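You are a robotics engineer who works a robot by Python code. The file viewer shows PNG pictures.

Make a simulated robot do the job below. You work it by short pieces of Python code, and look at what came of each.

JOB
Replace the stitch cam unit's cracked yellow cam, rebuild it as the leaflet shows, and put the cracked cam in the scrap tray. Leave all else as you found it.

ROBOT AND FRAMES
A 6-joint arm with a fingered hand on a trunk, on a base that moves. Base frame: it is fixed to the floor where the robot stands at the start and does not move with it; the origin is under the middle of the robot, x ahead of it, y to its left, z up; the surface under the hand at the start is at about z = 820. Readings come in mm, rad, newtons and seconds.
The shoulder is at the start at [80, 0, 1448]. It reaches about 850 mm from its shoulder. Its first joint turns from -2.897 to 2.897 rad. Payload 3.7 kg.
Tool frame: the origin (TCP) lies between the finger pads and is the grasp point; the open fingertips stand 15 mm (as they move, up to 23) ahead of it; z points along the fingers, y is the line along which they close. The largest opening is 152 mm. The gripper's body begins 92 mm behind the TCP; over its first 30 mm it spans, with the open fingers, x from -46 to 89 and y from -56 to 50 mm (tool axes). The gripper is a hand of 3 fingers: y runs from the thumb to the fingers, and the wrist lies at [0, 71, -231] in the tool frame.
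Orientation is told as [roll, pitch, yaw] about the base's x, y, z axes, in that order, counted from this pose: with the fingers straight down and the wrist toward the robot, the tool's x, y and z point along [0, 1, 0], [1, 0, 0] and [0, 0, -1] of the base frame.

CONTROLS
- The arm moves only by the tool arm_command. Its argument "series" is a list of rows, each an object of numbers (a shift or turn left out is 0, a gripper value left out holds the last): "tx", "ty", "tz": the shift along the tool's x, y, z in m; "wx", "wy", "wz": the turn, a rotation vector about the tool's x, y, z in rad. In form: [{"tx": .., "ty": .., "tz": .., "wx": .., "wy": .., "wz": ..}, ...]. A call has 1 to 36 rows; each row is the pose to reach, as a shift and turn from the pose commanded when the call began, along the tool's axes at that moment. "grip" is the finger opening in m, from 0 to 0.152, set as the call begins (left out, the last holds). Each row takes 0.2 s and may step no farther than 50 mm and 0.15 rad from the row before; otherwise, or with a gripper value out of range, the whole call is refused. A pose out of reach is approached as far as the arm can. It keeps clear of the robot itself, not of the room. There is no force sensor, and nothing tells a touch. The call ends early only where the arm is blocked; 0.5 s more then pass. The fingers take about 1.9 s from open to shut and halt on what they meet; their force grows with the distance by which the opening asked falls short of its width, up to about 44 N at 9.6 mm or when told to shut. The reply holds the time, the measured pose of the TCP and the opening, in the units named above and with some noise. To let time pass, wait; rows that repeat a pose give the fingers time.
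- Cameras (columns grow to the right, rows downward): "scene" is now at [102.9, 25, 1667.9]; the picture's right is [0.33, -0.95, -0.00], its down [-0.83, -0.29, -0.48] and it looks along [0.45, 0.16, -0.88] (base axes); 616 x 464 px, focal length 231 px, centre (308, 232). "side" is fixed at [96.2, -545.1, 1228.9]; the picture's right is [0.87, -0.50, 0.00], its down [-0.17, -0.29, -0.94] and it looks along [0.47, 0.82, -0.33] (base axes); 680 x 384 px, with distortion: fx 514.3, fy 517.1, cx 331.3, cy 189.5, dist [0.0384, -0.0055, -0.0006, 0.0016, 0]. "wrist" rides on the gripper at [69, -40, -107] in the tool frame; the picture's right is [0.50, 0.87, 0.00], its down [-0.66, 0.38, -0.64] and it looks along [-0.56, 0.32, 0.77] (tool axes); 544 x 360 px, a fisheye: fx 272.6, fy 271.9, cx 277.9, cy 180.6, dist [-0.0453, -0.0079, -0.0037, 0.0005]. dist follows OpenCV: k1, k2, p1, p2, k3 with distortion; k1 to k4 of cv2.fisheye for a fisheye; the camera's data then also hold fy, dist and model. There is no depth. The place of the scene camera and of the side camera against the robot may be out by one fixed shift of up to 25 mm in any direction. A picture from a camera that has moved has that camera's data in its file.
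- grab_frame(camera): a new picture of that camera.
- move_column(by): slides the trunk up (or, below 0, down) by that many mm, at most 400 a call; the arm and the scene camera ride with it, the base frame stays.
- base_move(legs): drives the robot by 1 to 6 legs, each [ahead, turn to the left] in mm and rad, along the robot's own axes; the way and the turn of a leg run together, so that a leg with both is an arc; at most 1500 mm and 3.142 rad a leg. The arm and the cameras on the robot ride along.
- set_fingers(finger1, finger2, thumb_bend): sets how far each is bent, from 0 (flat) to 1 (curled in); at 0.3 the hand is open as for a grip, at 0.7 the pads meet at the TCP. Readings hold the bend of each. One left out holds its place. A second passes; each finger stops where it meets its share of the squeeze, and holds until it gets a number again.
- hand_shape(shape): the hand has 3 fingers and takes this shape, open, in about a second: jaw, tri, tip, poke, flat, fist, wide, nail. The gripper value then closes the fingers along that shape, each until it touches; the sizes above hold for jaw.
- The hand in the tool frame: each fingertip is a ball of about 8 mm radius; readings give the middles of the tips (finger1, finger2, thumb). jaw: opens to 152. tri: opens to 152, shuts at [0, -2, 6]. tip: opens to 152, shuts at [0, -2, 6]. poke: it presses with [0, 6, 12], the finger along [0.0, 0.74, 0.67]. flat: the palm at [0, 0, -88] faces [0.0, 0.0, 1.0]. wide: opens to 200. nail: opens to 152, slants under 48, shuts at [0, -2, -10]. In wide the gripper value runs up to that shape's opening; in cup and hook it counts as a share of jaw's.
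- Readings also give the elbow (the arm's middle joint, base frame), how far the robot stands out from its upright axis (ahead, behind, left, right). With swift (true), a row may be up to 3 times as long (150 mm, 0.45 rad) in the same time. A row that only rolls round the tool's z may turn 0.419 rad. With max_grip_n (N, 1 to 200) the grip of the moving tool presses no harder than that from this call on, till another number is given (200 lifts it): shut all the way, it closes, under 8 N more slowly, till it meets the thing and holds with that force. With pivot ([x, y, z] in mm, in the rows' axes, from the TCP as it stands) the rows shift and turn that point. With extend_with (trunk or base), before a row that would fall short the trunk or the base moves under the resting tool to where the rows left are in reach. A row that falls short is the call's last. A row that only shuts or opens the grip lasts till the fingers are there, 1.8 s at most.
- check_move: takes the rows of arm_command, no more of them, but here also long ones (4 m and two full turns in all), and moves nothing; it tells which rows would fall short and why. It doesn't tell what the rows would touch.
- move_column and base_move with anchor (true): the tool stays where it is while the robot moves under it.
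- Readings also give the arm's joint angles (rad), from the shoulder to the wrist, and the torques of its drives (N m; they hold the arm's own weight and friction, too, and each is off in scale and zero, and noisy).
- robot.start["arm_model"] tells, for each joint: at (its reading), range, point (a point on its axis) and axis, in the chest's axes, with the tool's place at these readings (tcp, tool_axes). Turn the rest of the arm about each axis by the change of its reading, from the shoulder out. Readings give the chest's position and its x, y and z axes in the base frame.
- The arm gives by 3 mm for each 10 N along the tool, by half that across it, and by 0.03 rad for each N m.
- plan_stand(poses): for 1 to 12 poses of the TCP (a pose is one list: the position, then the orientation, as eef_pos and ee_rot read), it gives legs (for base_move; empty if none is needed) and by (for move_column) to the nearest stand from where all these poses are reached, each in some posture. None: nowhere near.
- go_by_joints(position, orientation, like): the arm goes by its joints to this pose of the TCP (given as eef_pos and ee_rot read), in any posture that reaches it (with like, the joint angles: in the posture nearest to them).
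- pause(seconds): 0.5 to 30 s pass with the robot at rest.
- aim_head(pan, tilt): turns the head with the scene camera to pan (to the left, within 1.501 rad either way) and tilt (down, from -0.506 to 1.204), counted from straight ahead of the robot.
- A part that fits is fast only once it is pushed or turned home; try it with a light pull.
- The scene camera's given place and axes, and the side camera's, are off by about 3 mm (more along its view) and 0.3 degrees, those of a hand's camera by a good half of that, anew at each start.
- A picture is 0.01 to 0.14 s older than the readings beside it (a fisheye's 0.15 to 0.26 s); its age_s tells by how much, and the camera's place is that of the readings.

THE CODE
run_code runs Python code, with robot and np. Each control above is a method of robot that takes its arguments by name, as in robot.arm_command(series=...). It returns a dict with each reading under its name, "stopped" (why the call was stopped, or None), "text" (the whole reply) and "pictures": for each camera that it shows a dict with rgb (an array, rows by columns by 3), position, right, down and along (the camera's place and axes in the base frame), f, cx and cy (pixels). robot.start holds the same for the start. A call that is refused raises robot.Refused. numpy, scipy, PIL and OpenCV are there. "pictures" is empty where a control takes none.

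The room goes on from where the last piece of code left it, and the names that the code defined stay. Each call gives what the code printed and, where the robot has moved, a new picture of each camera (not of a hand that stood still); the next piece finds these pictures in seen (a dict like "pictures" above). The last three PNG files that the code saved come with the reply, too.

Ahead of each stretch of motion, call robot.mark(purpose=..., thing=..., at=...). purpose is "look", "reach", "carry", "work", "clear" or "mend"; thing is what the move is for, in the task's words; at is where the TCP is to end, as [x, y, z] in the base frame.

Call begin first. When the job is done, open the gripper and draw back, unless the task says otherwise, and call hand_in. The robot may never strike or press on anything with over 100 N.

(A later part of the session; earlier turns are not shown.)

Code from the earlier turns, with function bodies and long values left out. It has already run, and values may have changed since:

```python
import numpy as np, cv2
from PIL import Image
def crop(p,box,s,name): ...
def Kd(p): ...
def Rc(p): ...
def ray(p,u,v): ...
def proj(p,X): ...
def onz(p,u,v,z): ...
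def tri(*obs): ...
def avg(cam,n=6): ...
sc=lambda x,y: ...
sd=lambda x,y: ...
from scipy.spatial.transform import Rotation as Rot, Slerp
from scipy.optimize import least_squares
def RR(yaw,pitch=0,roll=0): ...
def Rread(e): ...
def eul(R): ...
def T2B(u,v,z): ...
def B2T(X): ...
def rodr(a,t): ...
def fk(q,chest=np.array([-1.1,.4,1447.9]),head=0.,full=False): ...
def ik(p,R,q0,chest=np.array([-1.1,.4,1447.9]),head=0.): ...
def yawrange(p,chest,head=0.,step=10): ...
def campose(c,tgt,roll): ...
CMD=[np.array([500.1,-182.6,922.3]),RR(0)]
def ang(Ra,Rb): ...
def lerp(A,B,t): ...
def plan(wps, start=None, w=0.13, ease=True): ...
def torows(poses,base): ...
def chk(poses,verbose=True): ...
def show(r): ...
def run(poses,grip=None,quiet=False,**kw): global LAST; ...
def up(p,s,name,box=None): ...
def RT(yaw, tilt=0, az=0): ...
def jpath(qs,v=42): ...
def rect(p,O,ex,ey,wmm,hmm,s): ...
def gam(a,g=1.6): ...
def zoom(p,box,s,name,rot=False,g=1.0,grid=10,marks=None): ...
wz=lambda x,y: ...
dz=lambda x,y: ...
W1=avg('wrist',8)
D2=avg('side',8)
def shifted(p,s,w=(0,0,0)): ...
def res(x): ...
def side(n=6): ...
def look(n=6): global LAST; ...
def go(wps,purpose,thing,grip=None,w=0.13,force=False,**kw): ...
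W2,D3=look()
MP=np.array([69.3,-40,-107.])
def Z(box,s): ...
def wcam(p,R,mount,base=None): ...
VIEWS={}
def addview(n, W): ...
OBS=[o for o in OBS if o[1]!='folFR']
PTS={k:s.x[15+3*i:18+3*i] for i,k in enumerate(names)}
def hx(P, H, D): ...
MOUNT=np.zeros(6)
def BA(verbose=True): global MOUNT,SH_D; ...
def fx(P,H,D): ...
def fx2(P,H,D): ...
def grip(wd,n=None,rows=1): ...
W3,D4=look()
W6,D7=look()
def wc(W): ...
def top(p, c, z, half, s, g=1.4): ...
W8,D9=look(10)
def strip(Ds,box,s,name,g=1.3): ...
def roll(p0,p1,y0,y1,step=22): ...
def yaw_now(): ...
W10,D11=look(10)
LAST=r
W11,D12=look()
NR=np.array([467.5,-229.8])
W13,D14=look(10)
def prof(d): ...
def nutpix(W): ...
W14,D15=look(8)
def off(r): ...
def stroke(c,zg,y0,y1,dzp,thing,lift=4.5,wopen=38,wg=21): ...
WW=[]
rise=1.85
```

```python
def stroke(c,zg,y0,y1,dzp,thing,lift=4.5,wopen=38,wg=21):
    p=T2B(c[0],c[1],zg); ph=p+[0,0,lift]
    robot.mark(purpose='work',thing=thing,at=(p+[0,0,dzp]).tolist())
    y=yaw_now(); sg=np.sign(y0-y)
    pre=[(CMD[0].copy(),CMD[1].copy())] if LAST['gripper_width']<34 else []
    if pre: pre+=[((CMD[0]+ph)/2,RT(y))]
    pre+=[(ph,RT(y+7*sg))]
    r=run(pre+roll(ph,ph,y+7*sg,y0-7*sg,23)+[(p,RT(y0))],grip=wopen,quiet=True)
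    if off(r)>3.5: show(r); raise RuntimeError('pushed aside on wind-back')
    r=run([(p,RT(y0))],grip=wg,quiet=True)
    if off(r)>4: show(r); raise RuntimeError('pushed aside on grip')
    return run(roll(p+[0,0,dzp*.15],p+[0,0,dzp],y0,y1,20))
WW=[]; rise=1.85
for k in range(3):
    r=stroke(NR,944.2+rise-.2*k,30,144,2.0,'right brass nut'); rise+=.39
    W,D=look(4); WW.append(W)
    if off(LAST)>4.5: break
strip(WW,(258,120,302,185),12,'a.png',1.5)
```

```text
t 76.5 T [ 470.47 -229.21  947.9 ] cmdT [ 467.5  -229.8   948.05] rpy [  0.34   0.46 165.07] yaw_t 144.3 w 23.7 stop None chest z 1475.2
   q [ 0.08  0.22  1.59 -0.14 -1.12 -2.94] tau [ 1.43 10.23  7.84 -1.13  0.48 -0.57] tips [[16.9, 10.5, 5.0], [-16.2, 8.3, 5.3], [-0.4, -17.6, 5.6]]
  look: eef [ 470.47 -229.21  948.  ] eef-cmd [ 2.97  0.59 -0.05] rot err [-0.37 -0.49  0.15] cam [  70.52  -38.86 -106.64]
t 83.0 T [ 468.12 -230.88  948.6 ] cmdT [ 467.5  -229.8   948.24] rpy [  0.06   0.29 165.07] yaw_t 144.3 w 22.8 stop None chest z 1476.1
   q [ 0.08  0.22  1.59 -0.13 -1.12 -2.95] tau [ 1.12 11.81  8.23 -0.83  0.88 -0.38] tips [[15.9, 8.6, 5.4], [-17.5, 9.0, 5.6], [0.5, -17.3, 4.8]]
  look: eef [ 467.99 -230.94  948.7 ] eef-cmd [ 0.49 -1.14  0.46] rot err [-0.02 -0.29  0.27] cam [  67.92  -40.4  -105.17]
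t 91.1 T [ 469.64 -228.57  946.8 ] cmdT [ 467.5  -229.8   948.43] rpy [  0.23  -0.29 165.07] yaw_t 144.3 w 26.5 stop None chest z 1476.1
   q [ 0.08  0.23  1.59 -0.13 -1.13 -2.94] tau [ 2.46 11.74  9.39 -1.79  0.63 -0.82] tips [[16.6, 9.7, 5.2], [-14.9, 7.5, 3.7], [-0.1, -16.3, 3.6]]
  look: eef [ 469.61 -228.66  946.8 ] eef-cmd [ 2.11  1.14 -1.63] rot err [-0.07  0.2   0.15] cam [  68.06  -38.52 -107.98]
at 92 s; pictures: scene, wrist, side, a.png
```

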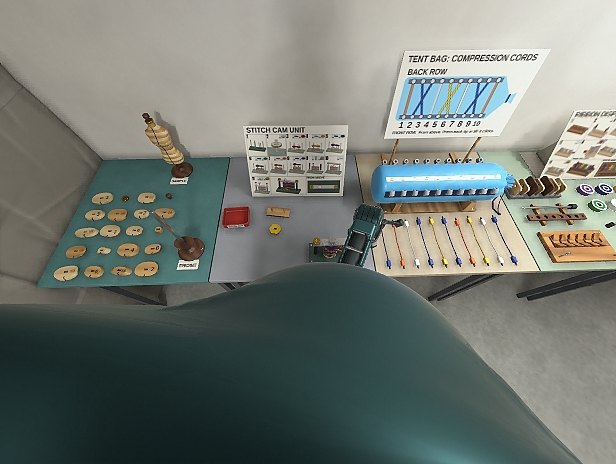

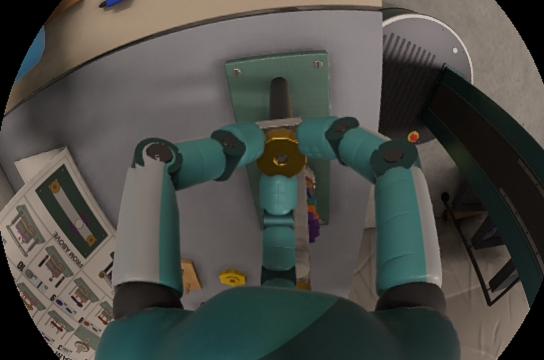

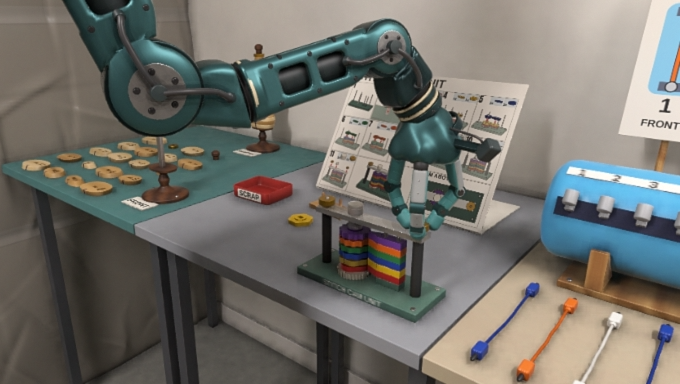

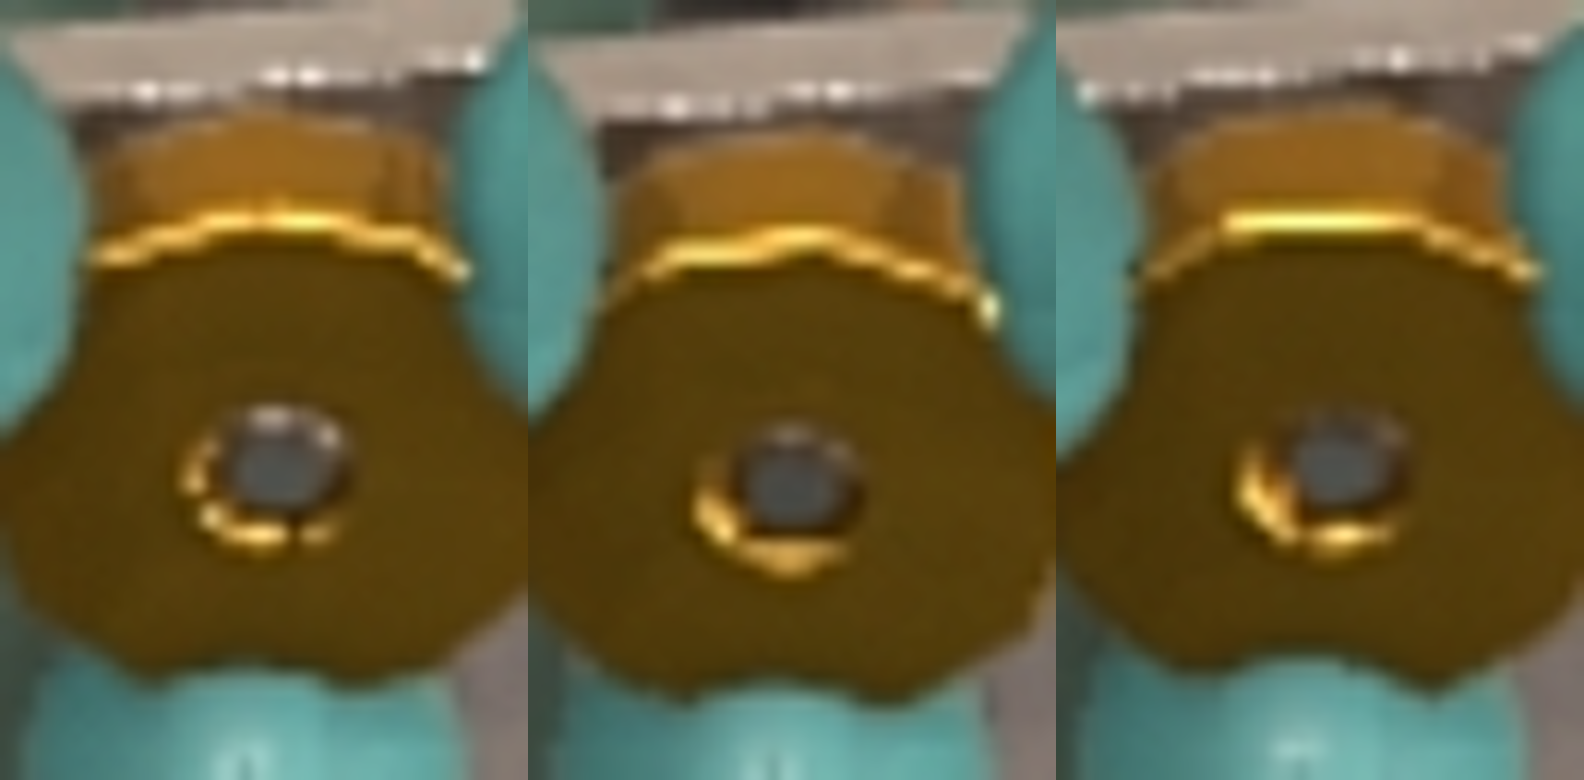

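```python
WW=[]; nst=0
for k in range(3):
    r=stroke(NR,943.4+rise,30,144,2.5,'right brass nut',lift=3); rise+=.39
    W,D=look(4); WW.append(W); nst+=1
    if off(LAST)>4.5 or LAST['joint torques'][3]<7.1: break
strip(WW,(258,120,302,185),12,'a.png',1.5); print(rise)
```

```text
t 98.5 T [ 468.11 -231.2   947.4 ] cmdT [ 467.5  -229.8   948.92] rpy [  0.     0.06 164.61] yaw_t 143.8 w 27.1 stop None chest z 1476.2
   q [ 0.08  0.22  1.59 -0.13 -1.12 -2.94] tau [ 0.16 12.91  9.2  -0.79  0.91 -0.41] tips [[16.9, 9.5, 3.6], [-15.8, 9.3, 5.1], [-0.3, -16.5, 2.4]]
  look: eef [ 468.11 -231.2   947.3 ] eef-cmd [ 0.61 -1.4  -1.62] rot err [ 0.    0.   -0.19] cam [  67.96  -39.86 -106.2 ]
t 105.3 T [ 470.56 -229.24  947.9 ] cmdT [ 467.5  -229.8   949.31] rpy [  0.17   0.29 165.3 ] yaw_t 144.5 w 26.5 stop None chest z 1474.7
   q [ 0.08  0.22  1.59 -0.13 -1.12 -2.95] tau [ 3.44 12.72  9.36 -2.17  0.98 -0.91] tips [[17.2, 10.5, 4.9], [-14.9, 9.5, 4.2], [0.0, -15.8, 3.2]]
  look: eef [ 470.56 -229.24  948.  ] eef-cmd [ 3.06  0.56 -1.31] rot err [-0.24 -0.23  0.5 ] cam [  67.71  -39.2  -106.5 ]
t 112.0 T [ 470.01 -229.57  949.1 ] cmdT [ 467.5 -229.8  949.7] rpy [  0.17   0.11 164.78] yaw_t 144.0 w 23.7 stop None chest z 1475.5
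   q [ 0.08  0.22  1.59 -0.13 -1.13 -2.94] tau [ 1.37 10.77  8.85 -1.17  0.79 -0.61] tips [[17.9, 8.6, 5.9], [-15.5, 8.8, 5.4], [0.3, -17.2, 5.3]]
  look: eef [ 470.01 -229.57  949.1 ] eef-cmd [ 2.51  0.23 -0.6 ] rot err [-0.2  -0.07  0.1 ] cam [  70.15  -38.12 -105.71]
4.19
at 112 s; pictures: scene, wrist, side, a.png
```

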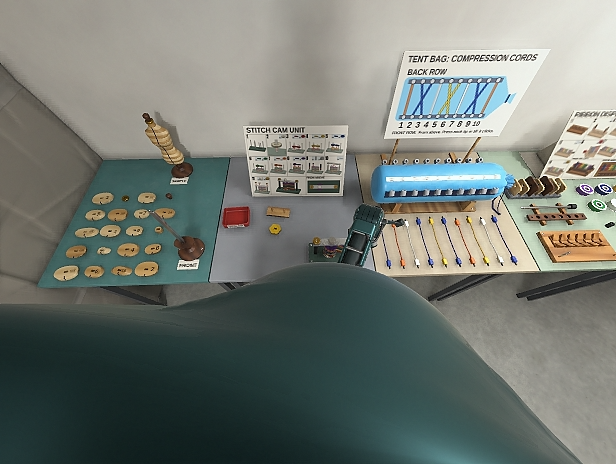

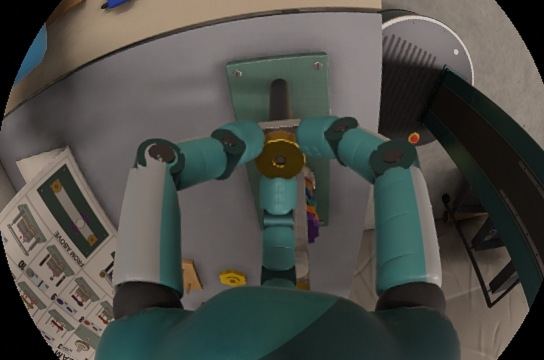

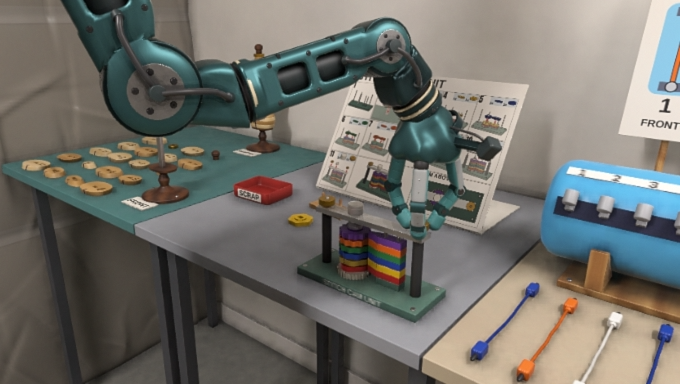

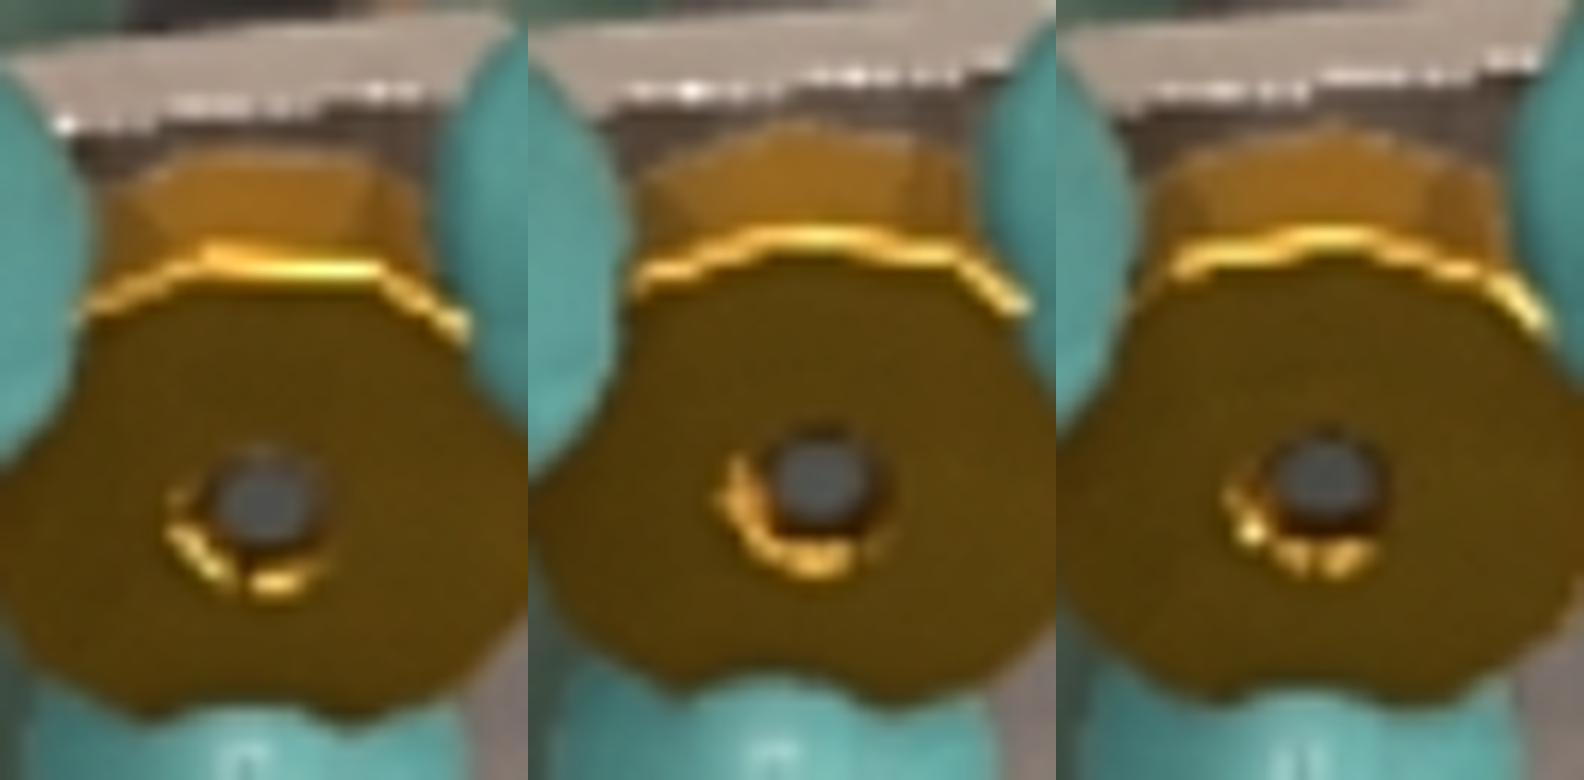

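```python
import time
t0=time.time()
WW=[]
for k in range(3):
    r=stroke(NR,942.8+rise,30,144,2.5,'right brass nut',lift=1.5); rise+=.39
    W,D=look(3); WW.append(W); nst+=1
    if off(LAST)>4.5 or LAST['joint torques'][3]<7.1: break
strip(WW,(258,120,302,185),12,'a.png',1.5); print(rise,time.time()-t0)
```

```text
t 118.4 T [ 470.25 -228.37  948.2 ] cmdT [ 467.5  -229.8   949.49] rpy [  0.11   0.23 164.9 ] yaw_t 144.1 w 22.6 stop None chest z 1475.1
   q [ 0.08  0.22  1.59 -0.13 -1.13 -2.94] tau [ 1.85  9.66  7.81 -1.17  0.46 -0.56] tips [[17.2, 9.1, 5.9], [-15.9, 8.6, 6.4], [-0.3, -17.3, 6.6]]
  look: eef [ 470.14 -228.65  948.3 ] eef-cmd [ 2.64  1.15 -1.19] rot err [ 0.02 -0.36  0.1 ] cam [  70.26  -40.79 -107.6 ]
t 125.3 T [ 469.66 -229.65  951.8 ] cmdT [ 467.5  -229.8   949.88] rpy [ -0.06   0.29 165.07] yaw_t 144.3 w 26.9 stop None chest z 1474.6
   q [ 0.08  0.23  1.59 -0.13 -1.13 -2.95] tau [ 1.37  9.51  7.39 -0.86  0.87 -0.43] tips [[16.8, 10.0, 4.8], [-15.2, 8.6, 4.3], [-0.2, -16.3, 3.0]]
  look: eef [ 469.63 -229.74  951.8 ] eef-cmd [2.13 0.06 1.92] rot err [-0.06 -0.46  0.27] cam [  70.41  -39.52 -106.06]
4.97 27.67211365699768
at 126 s; pictures: scene, wrist, side, a.png
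```

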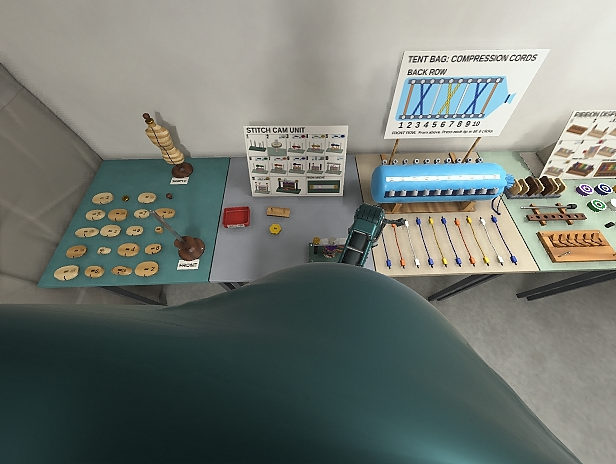

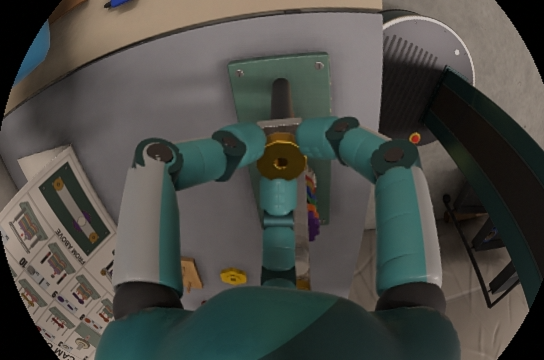

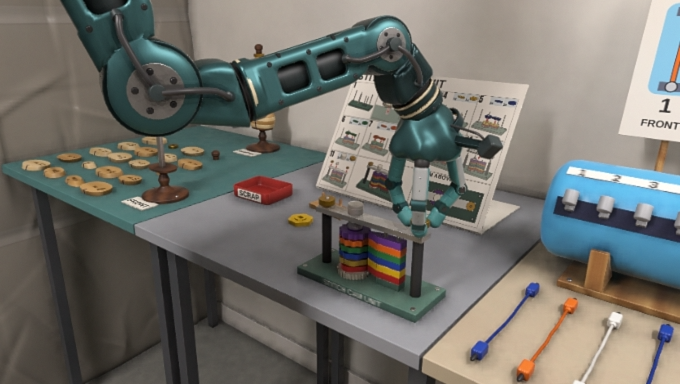

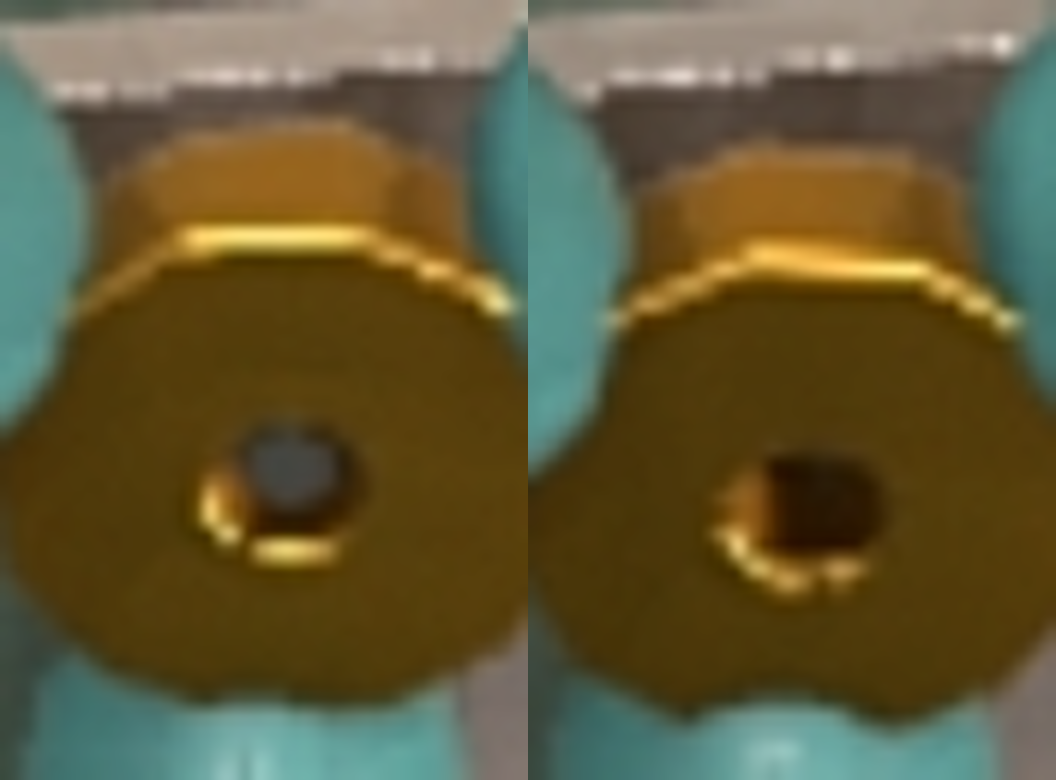

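```python
PARK={'nutR':(425,22),'nutL':(425,88),'knob':(425,154),'collar':(425,220)}
pk=PARK['nutR']
r=go([(T2B(468,-229.8,972),RT(143),7,4),(T2B(450,-190,985),RT(142),30,20),(T2B(425,-10,985),RT(142),42,30),(T2B(*pk,900),RT(142),30,15),(T2B(*pk,842),RT(142),18)],'carry','right brass nut')
W15,D16=look()
up(W15,2.4,'a.png')
zoom(D16,(230,170,360,290),8,'b.png',g=1.2)
```

```text
t 129.5 T [425.86  21.69 842.6 ] cmdT [425.  22. 842.] rpy [  0.23   0.17 162.89] yaw_t 142.1 w 26.4 stop None chest z 1474.5
   q [-0.67  0.06  1.41 -0.64 -1.11 -1.99] tau [-0.45  6.31  6.21 -0.55  0.02 -0.04] tips [[17.5, 9.3, 5.8], [-15.2, 8.6, 4.3], [0.4, -16.8, 4.1]]
  look: eef [425.63  21.67 842.8 ] eef-cmd [ 0.63 -0.33  0.8 ] rot err [-0.16 -0.13  0.09] cam [  68.34  -42.11 -107.74]
at 130 s; pictures: scene, wrist, side, a.png, b.png
```

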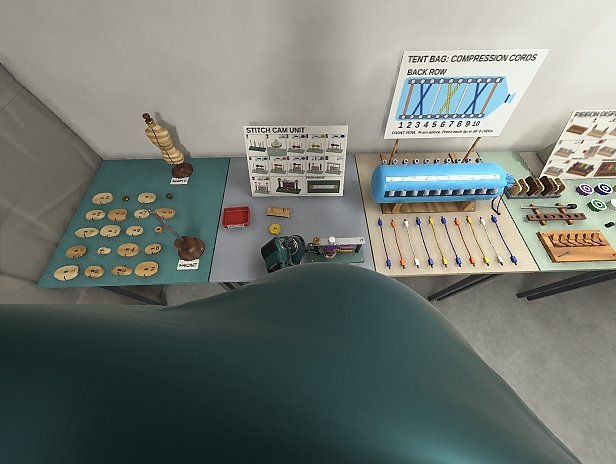

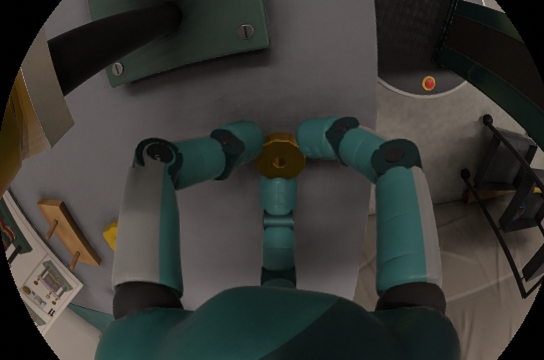

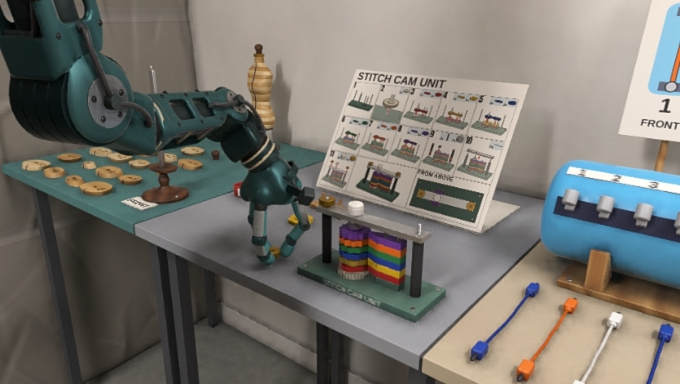

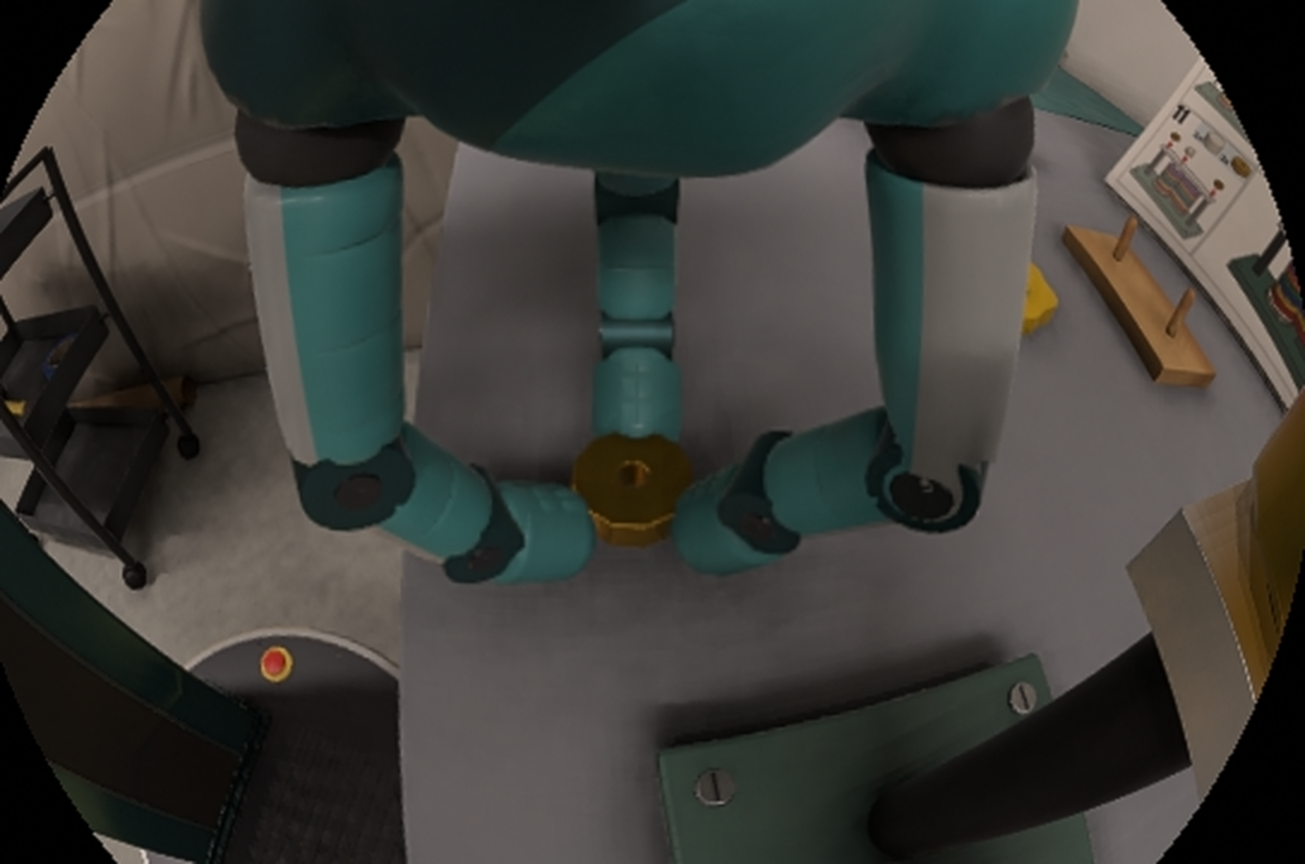

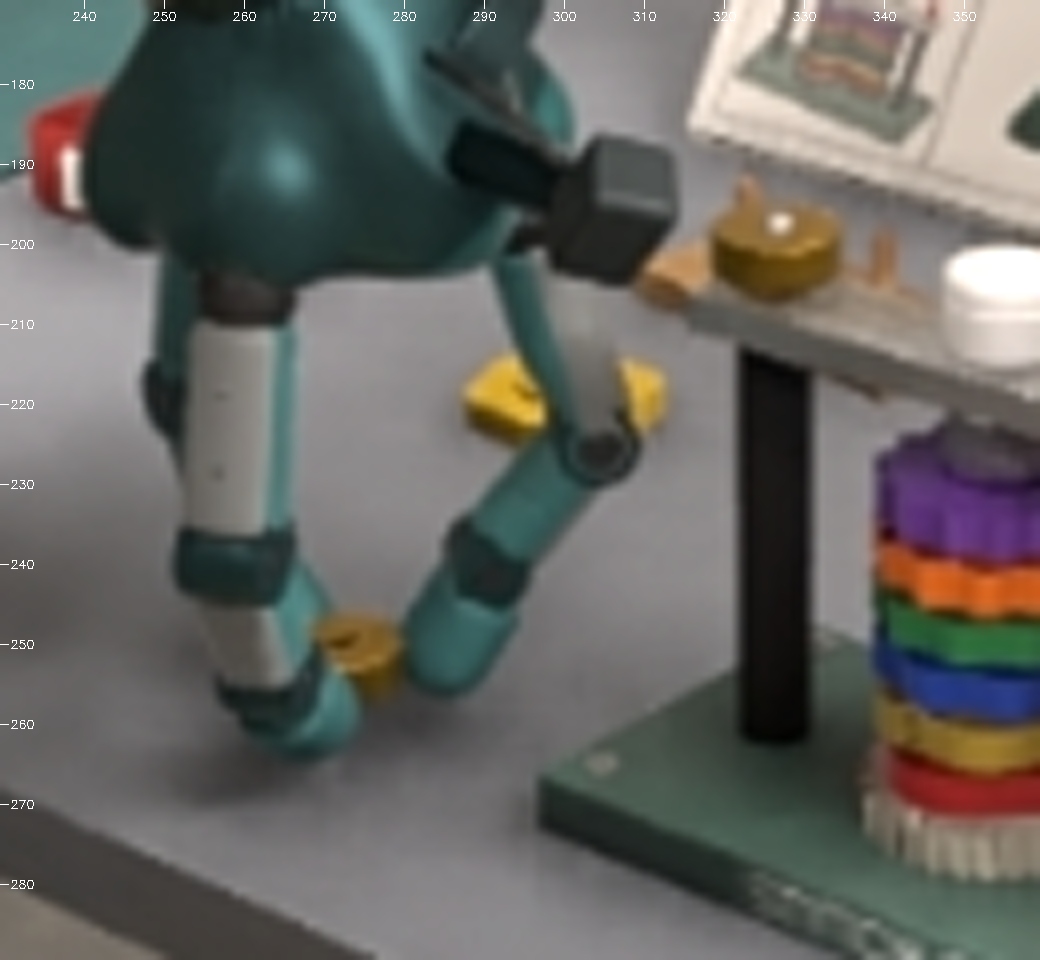

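```python
zoom(W15,(95,5,285,100),7,'a.png',g=2.0)
zoom(D2,(292,240,340,280),16,'b.png',g=1.5)
zoom(W15,(240,120,320,200),10,'c.png',g=2.0)
```

```text
at 130 s; pictures: a.png, b.png, c.png
```

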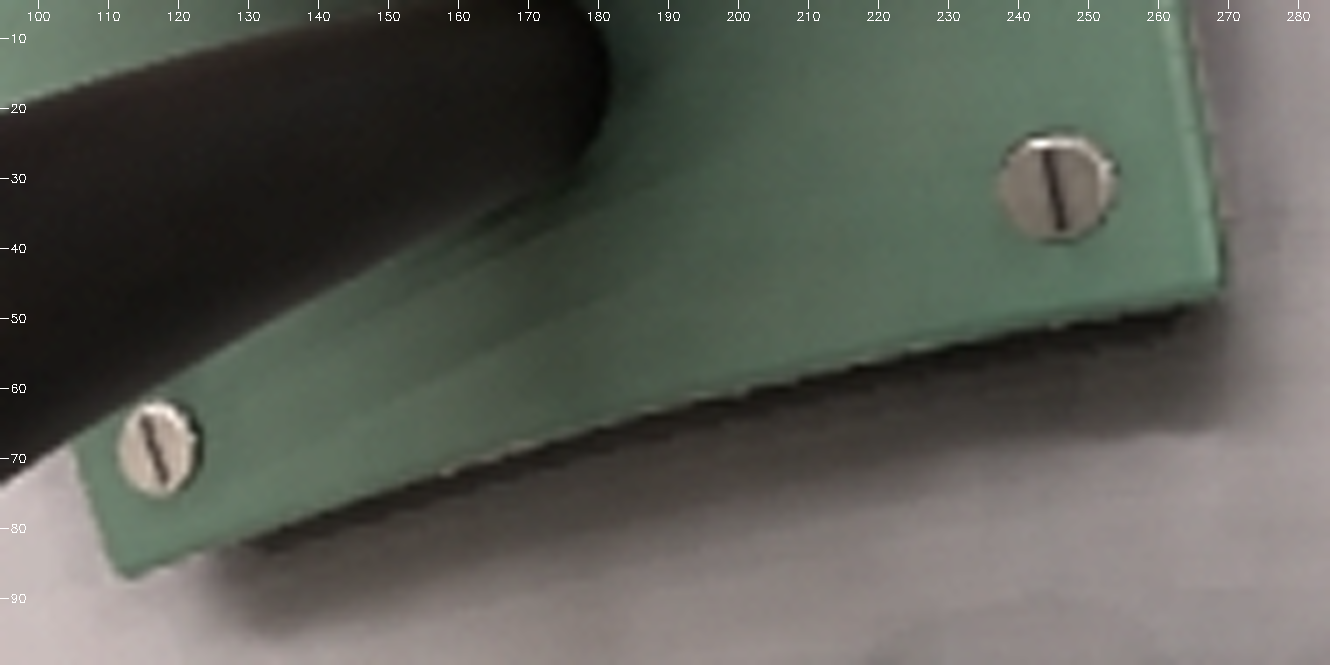

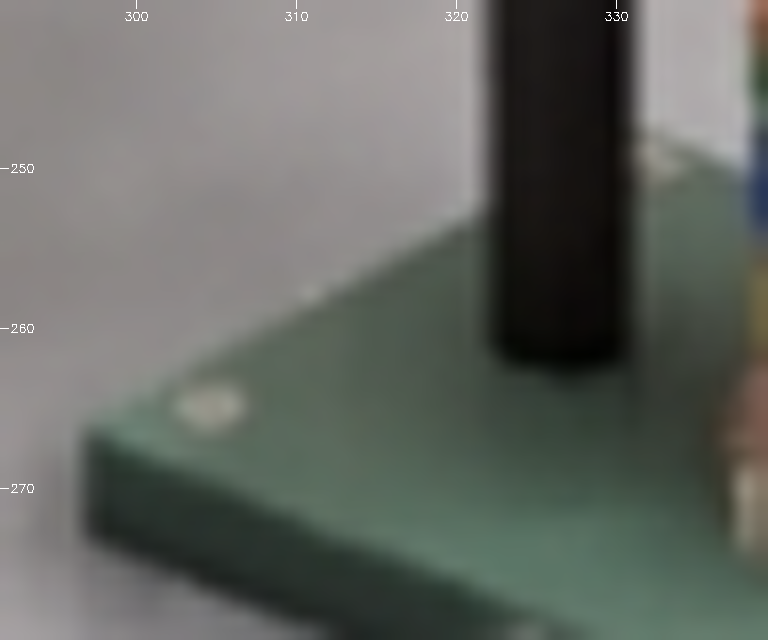

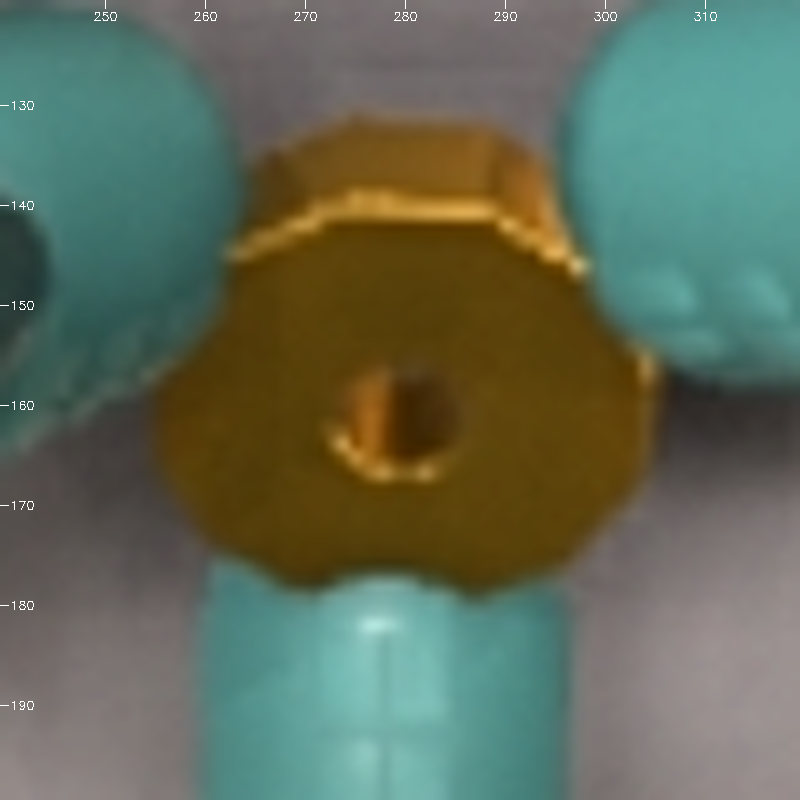

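```python
def findscrew(C,X,dbg=None):
    c=B2T(X).copy(); ok=False
    uv=proj(C,X)[0]; h,w_=C['rgb'].shape[:2]
    if not(8<uv[0]<w_-8 and 8<uv[1]<h-8): return None
    for it in range(4):
        s=5; half=7; a=rect(C,T2B(c[0]+half,c[1]+half,c[2]),T2B(0,-1,0),T2B(-1,0,0),2*half+.01,2*half+.01,s).astype(float)
        g=(a[...,1]-a[...,0])/(a[...,1]+a[...,0]+10); yy,xx=np.mgrid[:g.shape[0],:g.shape[1]]; rr=np.hypot(yy-half*s,xx-half*s)/s
        ring=g[(rr>5.3)&(rr<6.6)]; bg=np.median(ring); inn=np.median(g[rr<2])
        if bg<0.02: return None
        wgt=np.clip((bg*.75-g)/(bg*.75+.01),0,1)*(rr<(6.5 if it<2 else 5.3))
        if wgt.sum()<50: return None
        c[0]-=((wgt*yy).sum()/wgt.sum()-half*s)/s; c[1]-=((wgt*xx).sum()/wgt.sum()-half*s)/s
    area=wgt.sum()/s/s
    ok=22<area<75 and np.percentile(ring,8)>bg*.35 and np.percentile(ring,95)<bg*2.2+.03
    if dbg is not None: dbg.append(gam(a,1.5) if ok else (gam(a,1.5)//3))
    return proj(C,T2B(*c))[0] if ok else None
SCR=['scrFR','scrBR','scrFL','scrBL']
a=Z((95,5),7); b=Z((292,240),16)
addview('W15',W15)
OBS=[o for o in OBS if not(o[0]=='D' and o[1] in('scrFL','scrBL','cornFL'))]
PTS['cornBL']=T2B(512,-39,828)
for v,n,uv,sg in [('W15','scrFL',a(1055,190),.4),('W15','scrBL',a(157,450),.4),('W15','cornFL',a(1217,293),.8),('D','scrFL',b(211,407),.25),('D','scrBL',b(645,160),.5),('D','cornFL',b(83,429),.5)]: OBS.append((v,n,*uv,sg))
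BA(False)
dbg=[]; WD={'W1':W1,'W2':W2,'W15':W15}
for n,W in [('W6',W6),('W10',W10),('W14',W14),('W11',W11),('W8',W8),('W3',W3)]:
    addview(n,W); WD[n]=W; C=wcam(*VIEWS[n],MOUNT,W); k=0
    for sname in SCR:
        uv=findscrew(C,PTS[sname],dbg)
        if uv is not None: OBS.append((n,sname,*uv,.35)); k+=1
    print(n,k)
OBS+=[('W6','studR',*Z((190,90),6)(530,412),.5),('W10','studR',*Z((245,105),12)(1152-720,418),.5),('W8','studR',*Z((190,90),6)(557,410),.5),('W11','studR',*Z((190,90),6)(545,437),.6),('W3','studR',*Z((190,90),6)(550,436),.5)]
BA()
Image.fromarray(np.hstack(dbg)).save('a.png')
```

```text
W6 2
W10 3
W14 2
W11 1
W8 2
W3 3
cost 19.669088434116162 n 193 max 1.7487907898391957 mount [ 2.27 -1.31 -0.11] [-0.12  0.01  0.01] sd [0.55 0.51 1.29] side [ -7.18 -10.22 -10.16] [-0.12 -0.03  0.06]
  W1 [ 481.89 -217.98 1009.72] d [ 0.05 -0.33  0.39]
  W2 [ 464.58 -228.95  966.11] d [-0.    0.91 -0.16]
  W15 [426.65  21.08 843.62] d [-0.11 -0.32  0.44]
  W6 [ 467.6  -230.35  947.91] d [ 0.21 -0.22  0.04]
  W10 [ 467.92 -230.55  966.38] d [ 0.39 -0.43 -0.17]
  W14 [ 467.42 -229.81  954.25] d [0.19 0.79 0.19]
  W11 [ 466.09 -229.3   943.53] d [-0.22 -0.13 -0.15]
  W8 [ 470.43 -229.15  946.38] d [-0.37 -0.13 -0.23]
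  W3 [ 467.89 -231.01  943.83] d [-0.08 -0.11 -0.3 ]
  brFR [ 455.29 -239.54  923.13] [0.52 0.56 1.57]
  capF1 [ 406.32 -212.21 1004.16] [0.61 0.72 1.49]
  capF2 [ 415.58 -215.15  969.58] [0.59 0.67 1.55]
  capT1 [ 461.02 -290.74 1003.38] [0.75 0.68 1.5 ]
  capT2 [ 460.34 -272.34  973.49] [0.6  0.65 1.54]
  cornBR [ 512.25 -253.9   824.14] [0.7  0.65 1.72]
  cornFL [422.91 -36.04 824.21] [0.74 0.86 1.72]
  cornFR [ 424.53 -254.54  824.23] [0.56 0.61 1.72]
  knobtop [ 468.13 -118.12  939.44] [0.74 1.2  1.71]
  scrBL [502.93 -45.06 826.36] [0.84 0.92 1.66]
  scrBR [ 502.78 -245.4   826.38] [0.6  0.57 1.67]
  scrFL [431.9  -45.45 826.36] [0.65 0.77 1.66]
  scrFR [ 432.73 -245.71  826.4 ] [0.5  0.53 1.66]
  studL [466.91 -62.54 936.13] [0.83 1.03 1.47]
  studR [ 467.81 -228.6   936.15] [0.49 0.5  1.46]
at 130 s; pictures: a.png
```

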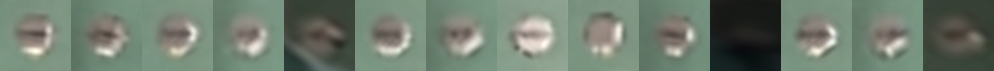

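```python
r=go([(T2B(*pk,833),RT(142),4)],'carry','right brass nut')
W16,D17=look(4); print(LAST['joint torques'],LAST['fingertips'])
def pnp(W,extra=(),verbose=True):
    # hand pose from the plate's screws (and extra (X,uv) pairs) with the readings as prior
    p0=(W['eef']+W['position']-W['R']@MP)/2; R0_=W['R']; C=wcam(p0,R0_,MOUNT,W); pr=list(extra)
    for sname in SCR:
        uv=findscrew(C,PTS[sname])
        if uv is not None: pr.append((PTS[sname],uv))
    def f(x):
        C=wcam(p0+x[:3],Rot.from_rotvec(x[3:]).as_matrix()@R0_,MOUNT,W)
        return np.concatenate([x[:3]/.8,x[3:]/.0025]+[(proj(C,X)[0]-uv)/.35 for X,uv in pr])
    s=least_squares(f,np.zeros(6),x_scale=[1,1,1,.003,.003,.003]); p=p0+s.x[:3]; R=Rot.from_rotvec(s.x[3:]).as_matrix()@R0_
    if verbose: print('  pnp n',len(pr),'cost %.1f'%s.cost,'hand',B2T(p),'hand-cmd',B2T(p-W['cmd'][0]))
    C=wcam(p,R,MOUNT,W); C['hp']=p; C['hR']=R; return C
C=pnp(W16)
strip([D16,D17],(250,230,300,275),14,'b.png')
```

```text
t 131.3 T [425.52  20.53 834.1 ] cmdT [425.  22. 833.] rpy [  0.11   0.17 162.89] yaw_t 142.1 w 26.8 stop None chest z 1474.5
   q [-0.67  0.06  1.37 -0.65 -1.08 -1.97] tau [-0.7   5.48  5.38 -0.6   0.09 -0.03] tips [[17.5, 9.3, 5.8], [-15.2, 8.6, 4.3], [0.8, -17.0, 5.0]]
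  look: eef [425.4   20.47 834.1 ] eef-cmd [ 0.4  -1.53  1.1 ] rot err [-0.27 -0.1   0.09] cam [  70.34  -40.36 -107.1 ]
[-0.32, 5.62, 0.58, 5.25, -0.5, 0.04, -0.06] [[17.5, 9.3, 5.8], [-15.2, 8.6, 4.3], [-0.4, -17.3, 3.9]]
  pnp n 1 cost 0.7 hand [425.83  20.65 834.34] hand-cmd [ 0.83 -1.35  1.34]
at 132 s; pictures: scene, wrist, side, b.png
```

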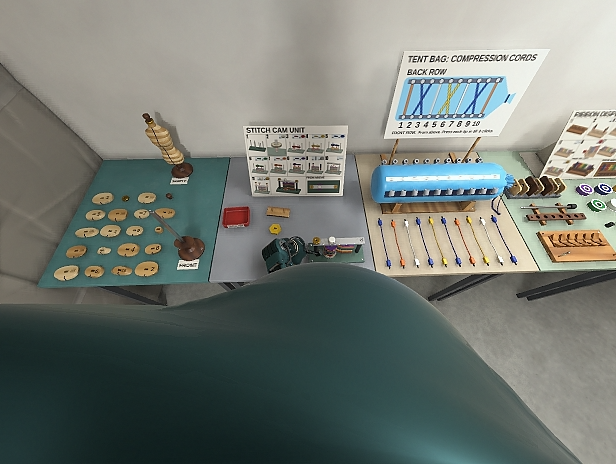

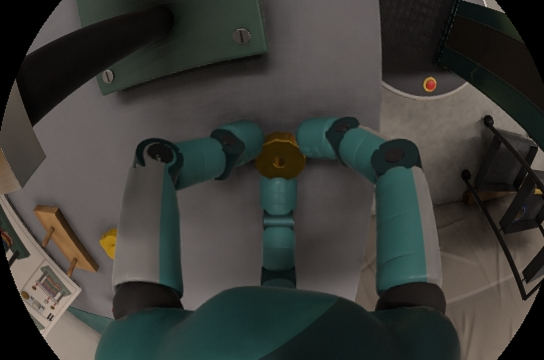

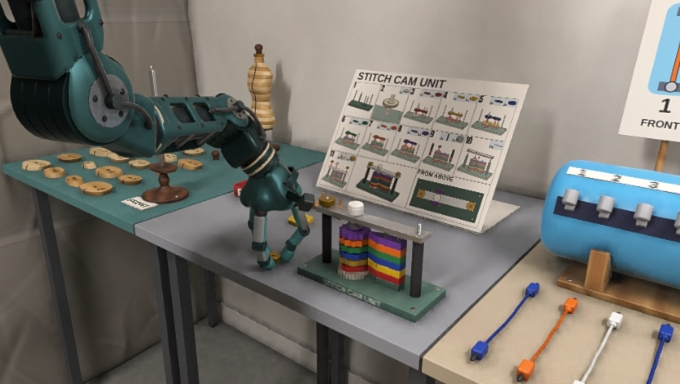

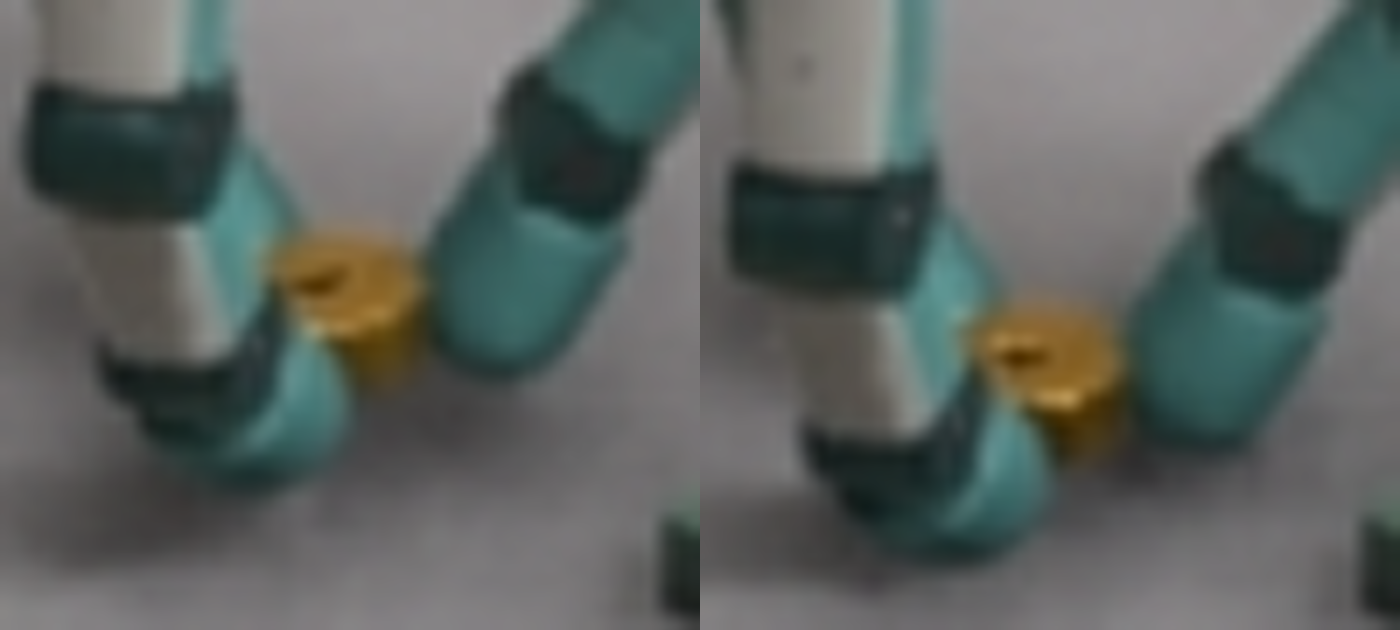

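```python
r=go([(T2B(*pk,831.5),RT(142),4)],'carry','right brass nut')
robot.mark(purpose='clear',thing='right brass nut',at=T2B(*pk,880).tolist())
r=grip(40)
W17,D18=look(4)
r=go([(T2B(425,24,860),RT(142),15,8),(T2B(420,30,930),RT(142),35,20),(T2B(440,-10,990),RT(140),35,30),(T2B(468,-118.2,972),RT(125),35)],'reach','white knob',grip=46)
W18,D19=look()
C=pnp(W18)
zoom(W18,(190,80,370,240),6,'a.png',g=1.3)
zoom(W17,(220,110,340,210),6,'c.png',g=1.8)
zoom(D19,(255,170,400,275),8,'b.png',g=1.2)
```

```text
t 132.5 T [425.4   20.47 833.6 ] cmdT [425.   22.  831.5] rpy [  0.23   0.29 162.89] yaw_t 142.1 w 27.0 stop None chest z 1474.8
   q [-0.67  0.06  1.36 -0.65 -1.08 -1.96] tau [-0.29  5.53  4.42 -0.27  0.03 -0.03] tips [[16.7, 9.3, 4.2], [-15.2, 8.6, 4.3], [-0.3, -16.8, 4.1]]
t 134.0 T [426.22  21.23 834.9 ] cmdT [425.   22.  831.5] rpy [  0.     0.34 163.06] yaw_t 142.3 w 42.5 stop None chest z 1474.7
   q [-0.67  0.06  1.37 -0.65 -1.08 -1.96] tau [-1.25  4.2   3.4   0.02 -0.07 -0.03] tips [[23.1, 13.4, 4.9], [-22.4, 13.6, 5.1], [0.4, -27.6, 6.4]]
  look: eef [426.43  19.54 834.7 ] eef-cmd [ 1.43 -2.46  3.2 ] rot err [-0.14 -0.26  0.15] cam [  69.62  -37.86 -107.14]
t 137.1 T [ 469.81 -121.13  973.4 ] cmdT [ 468.  -118.2  972. ] rpy [ -0.17   0.06 145.88] yaw_t 125.1 w 46.7 stop None chest z 1474.9
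   q [-0.27  0.18  1.74 -0.52 -1.44 -2.34] tau [-0.98  8.91  5.68 -0.44  0.3  -0.04] tips [[26.6, 15.8, 5.9], [-27.2, 15.5, 6.0], [0.3, -32.0, 5.9]]
  look: eef [ 469.81 -121.13  973.4 ] eef-cmd [ 1.81 -2.93  1.4 ] rot err [-0.05 -0.17  0.08] cam [  70.24  -38.93 -106.45]
  pnp n 0 cost 0.0 hand [ 469.12 -120.96  973.12] hand-cmd [ 1.12 -2.76  1.12]
at 138 s; pictures: scene, wrist, side, a.png, c.png, b.png
```

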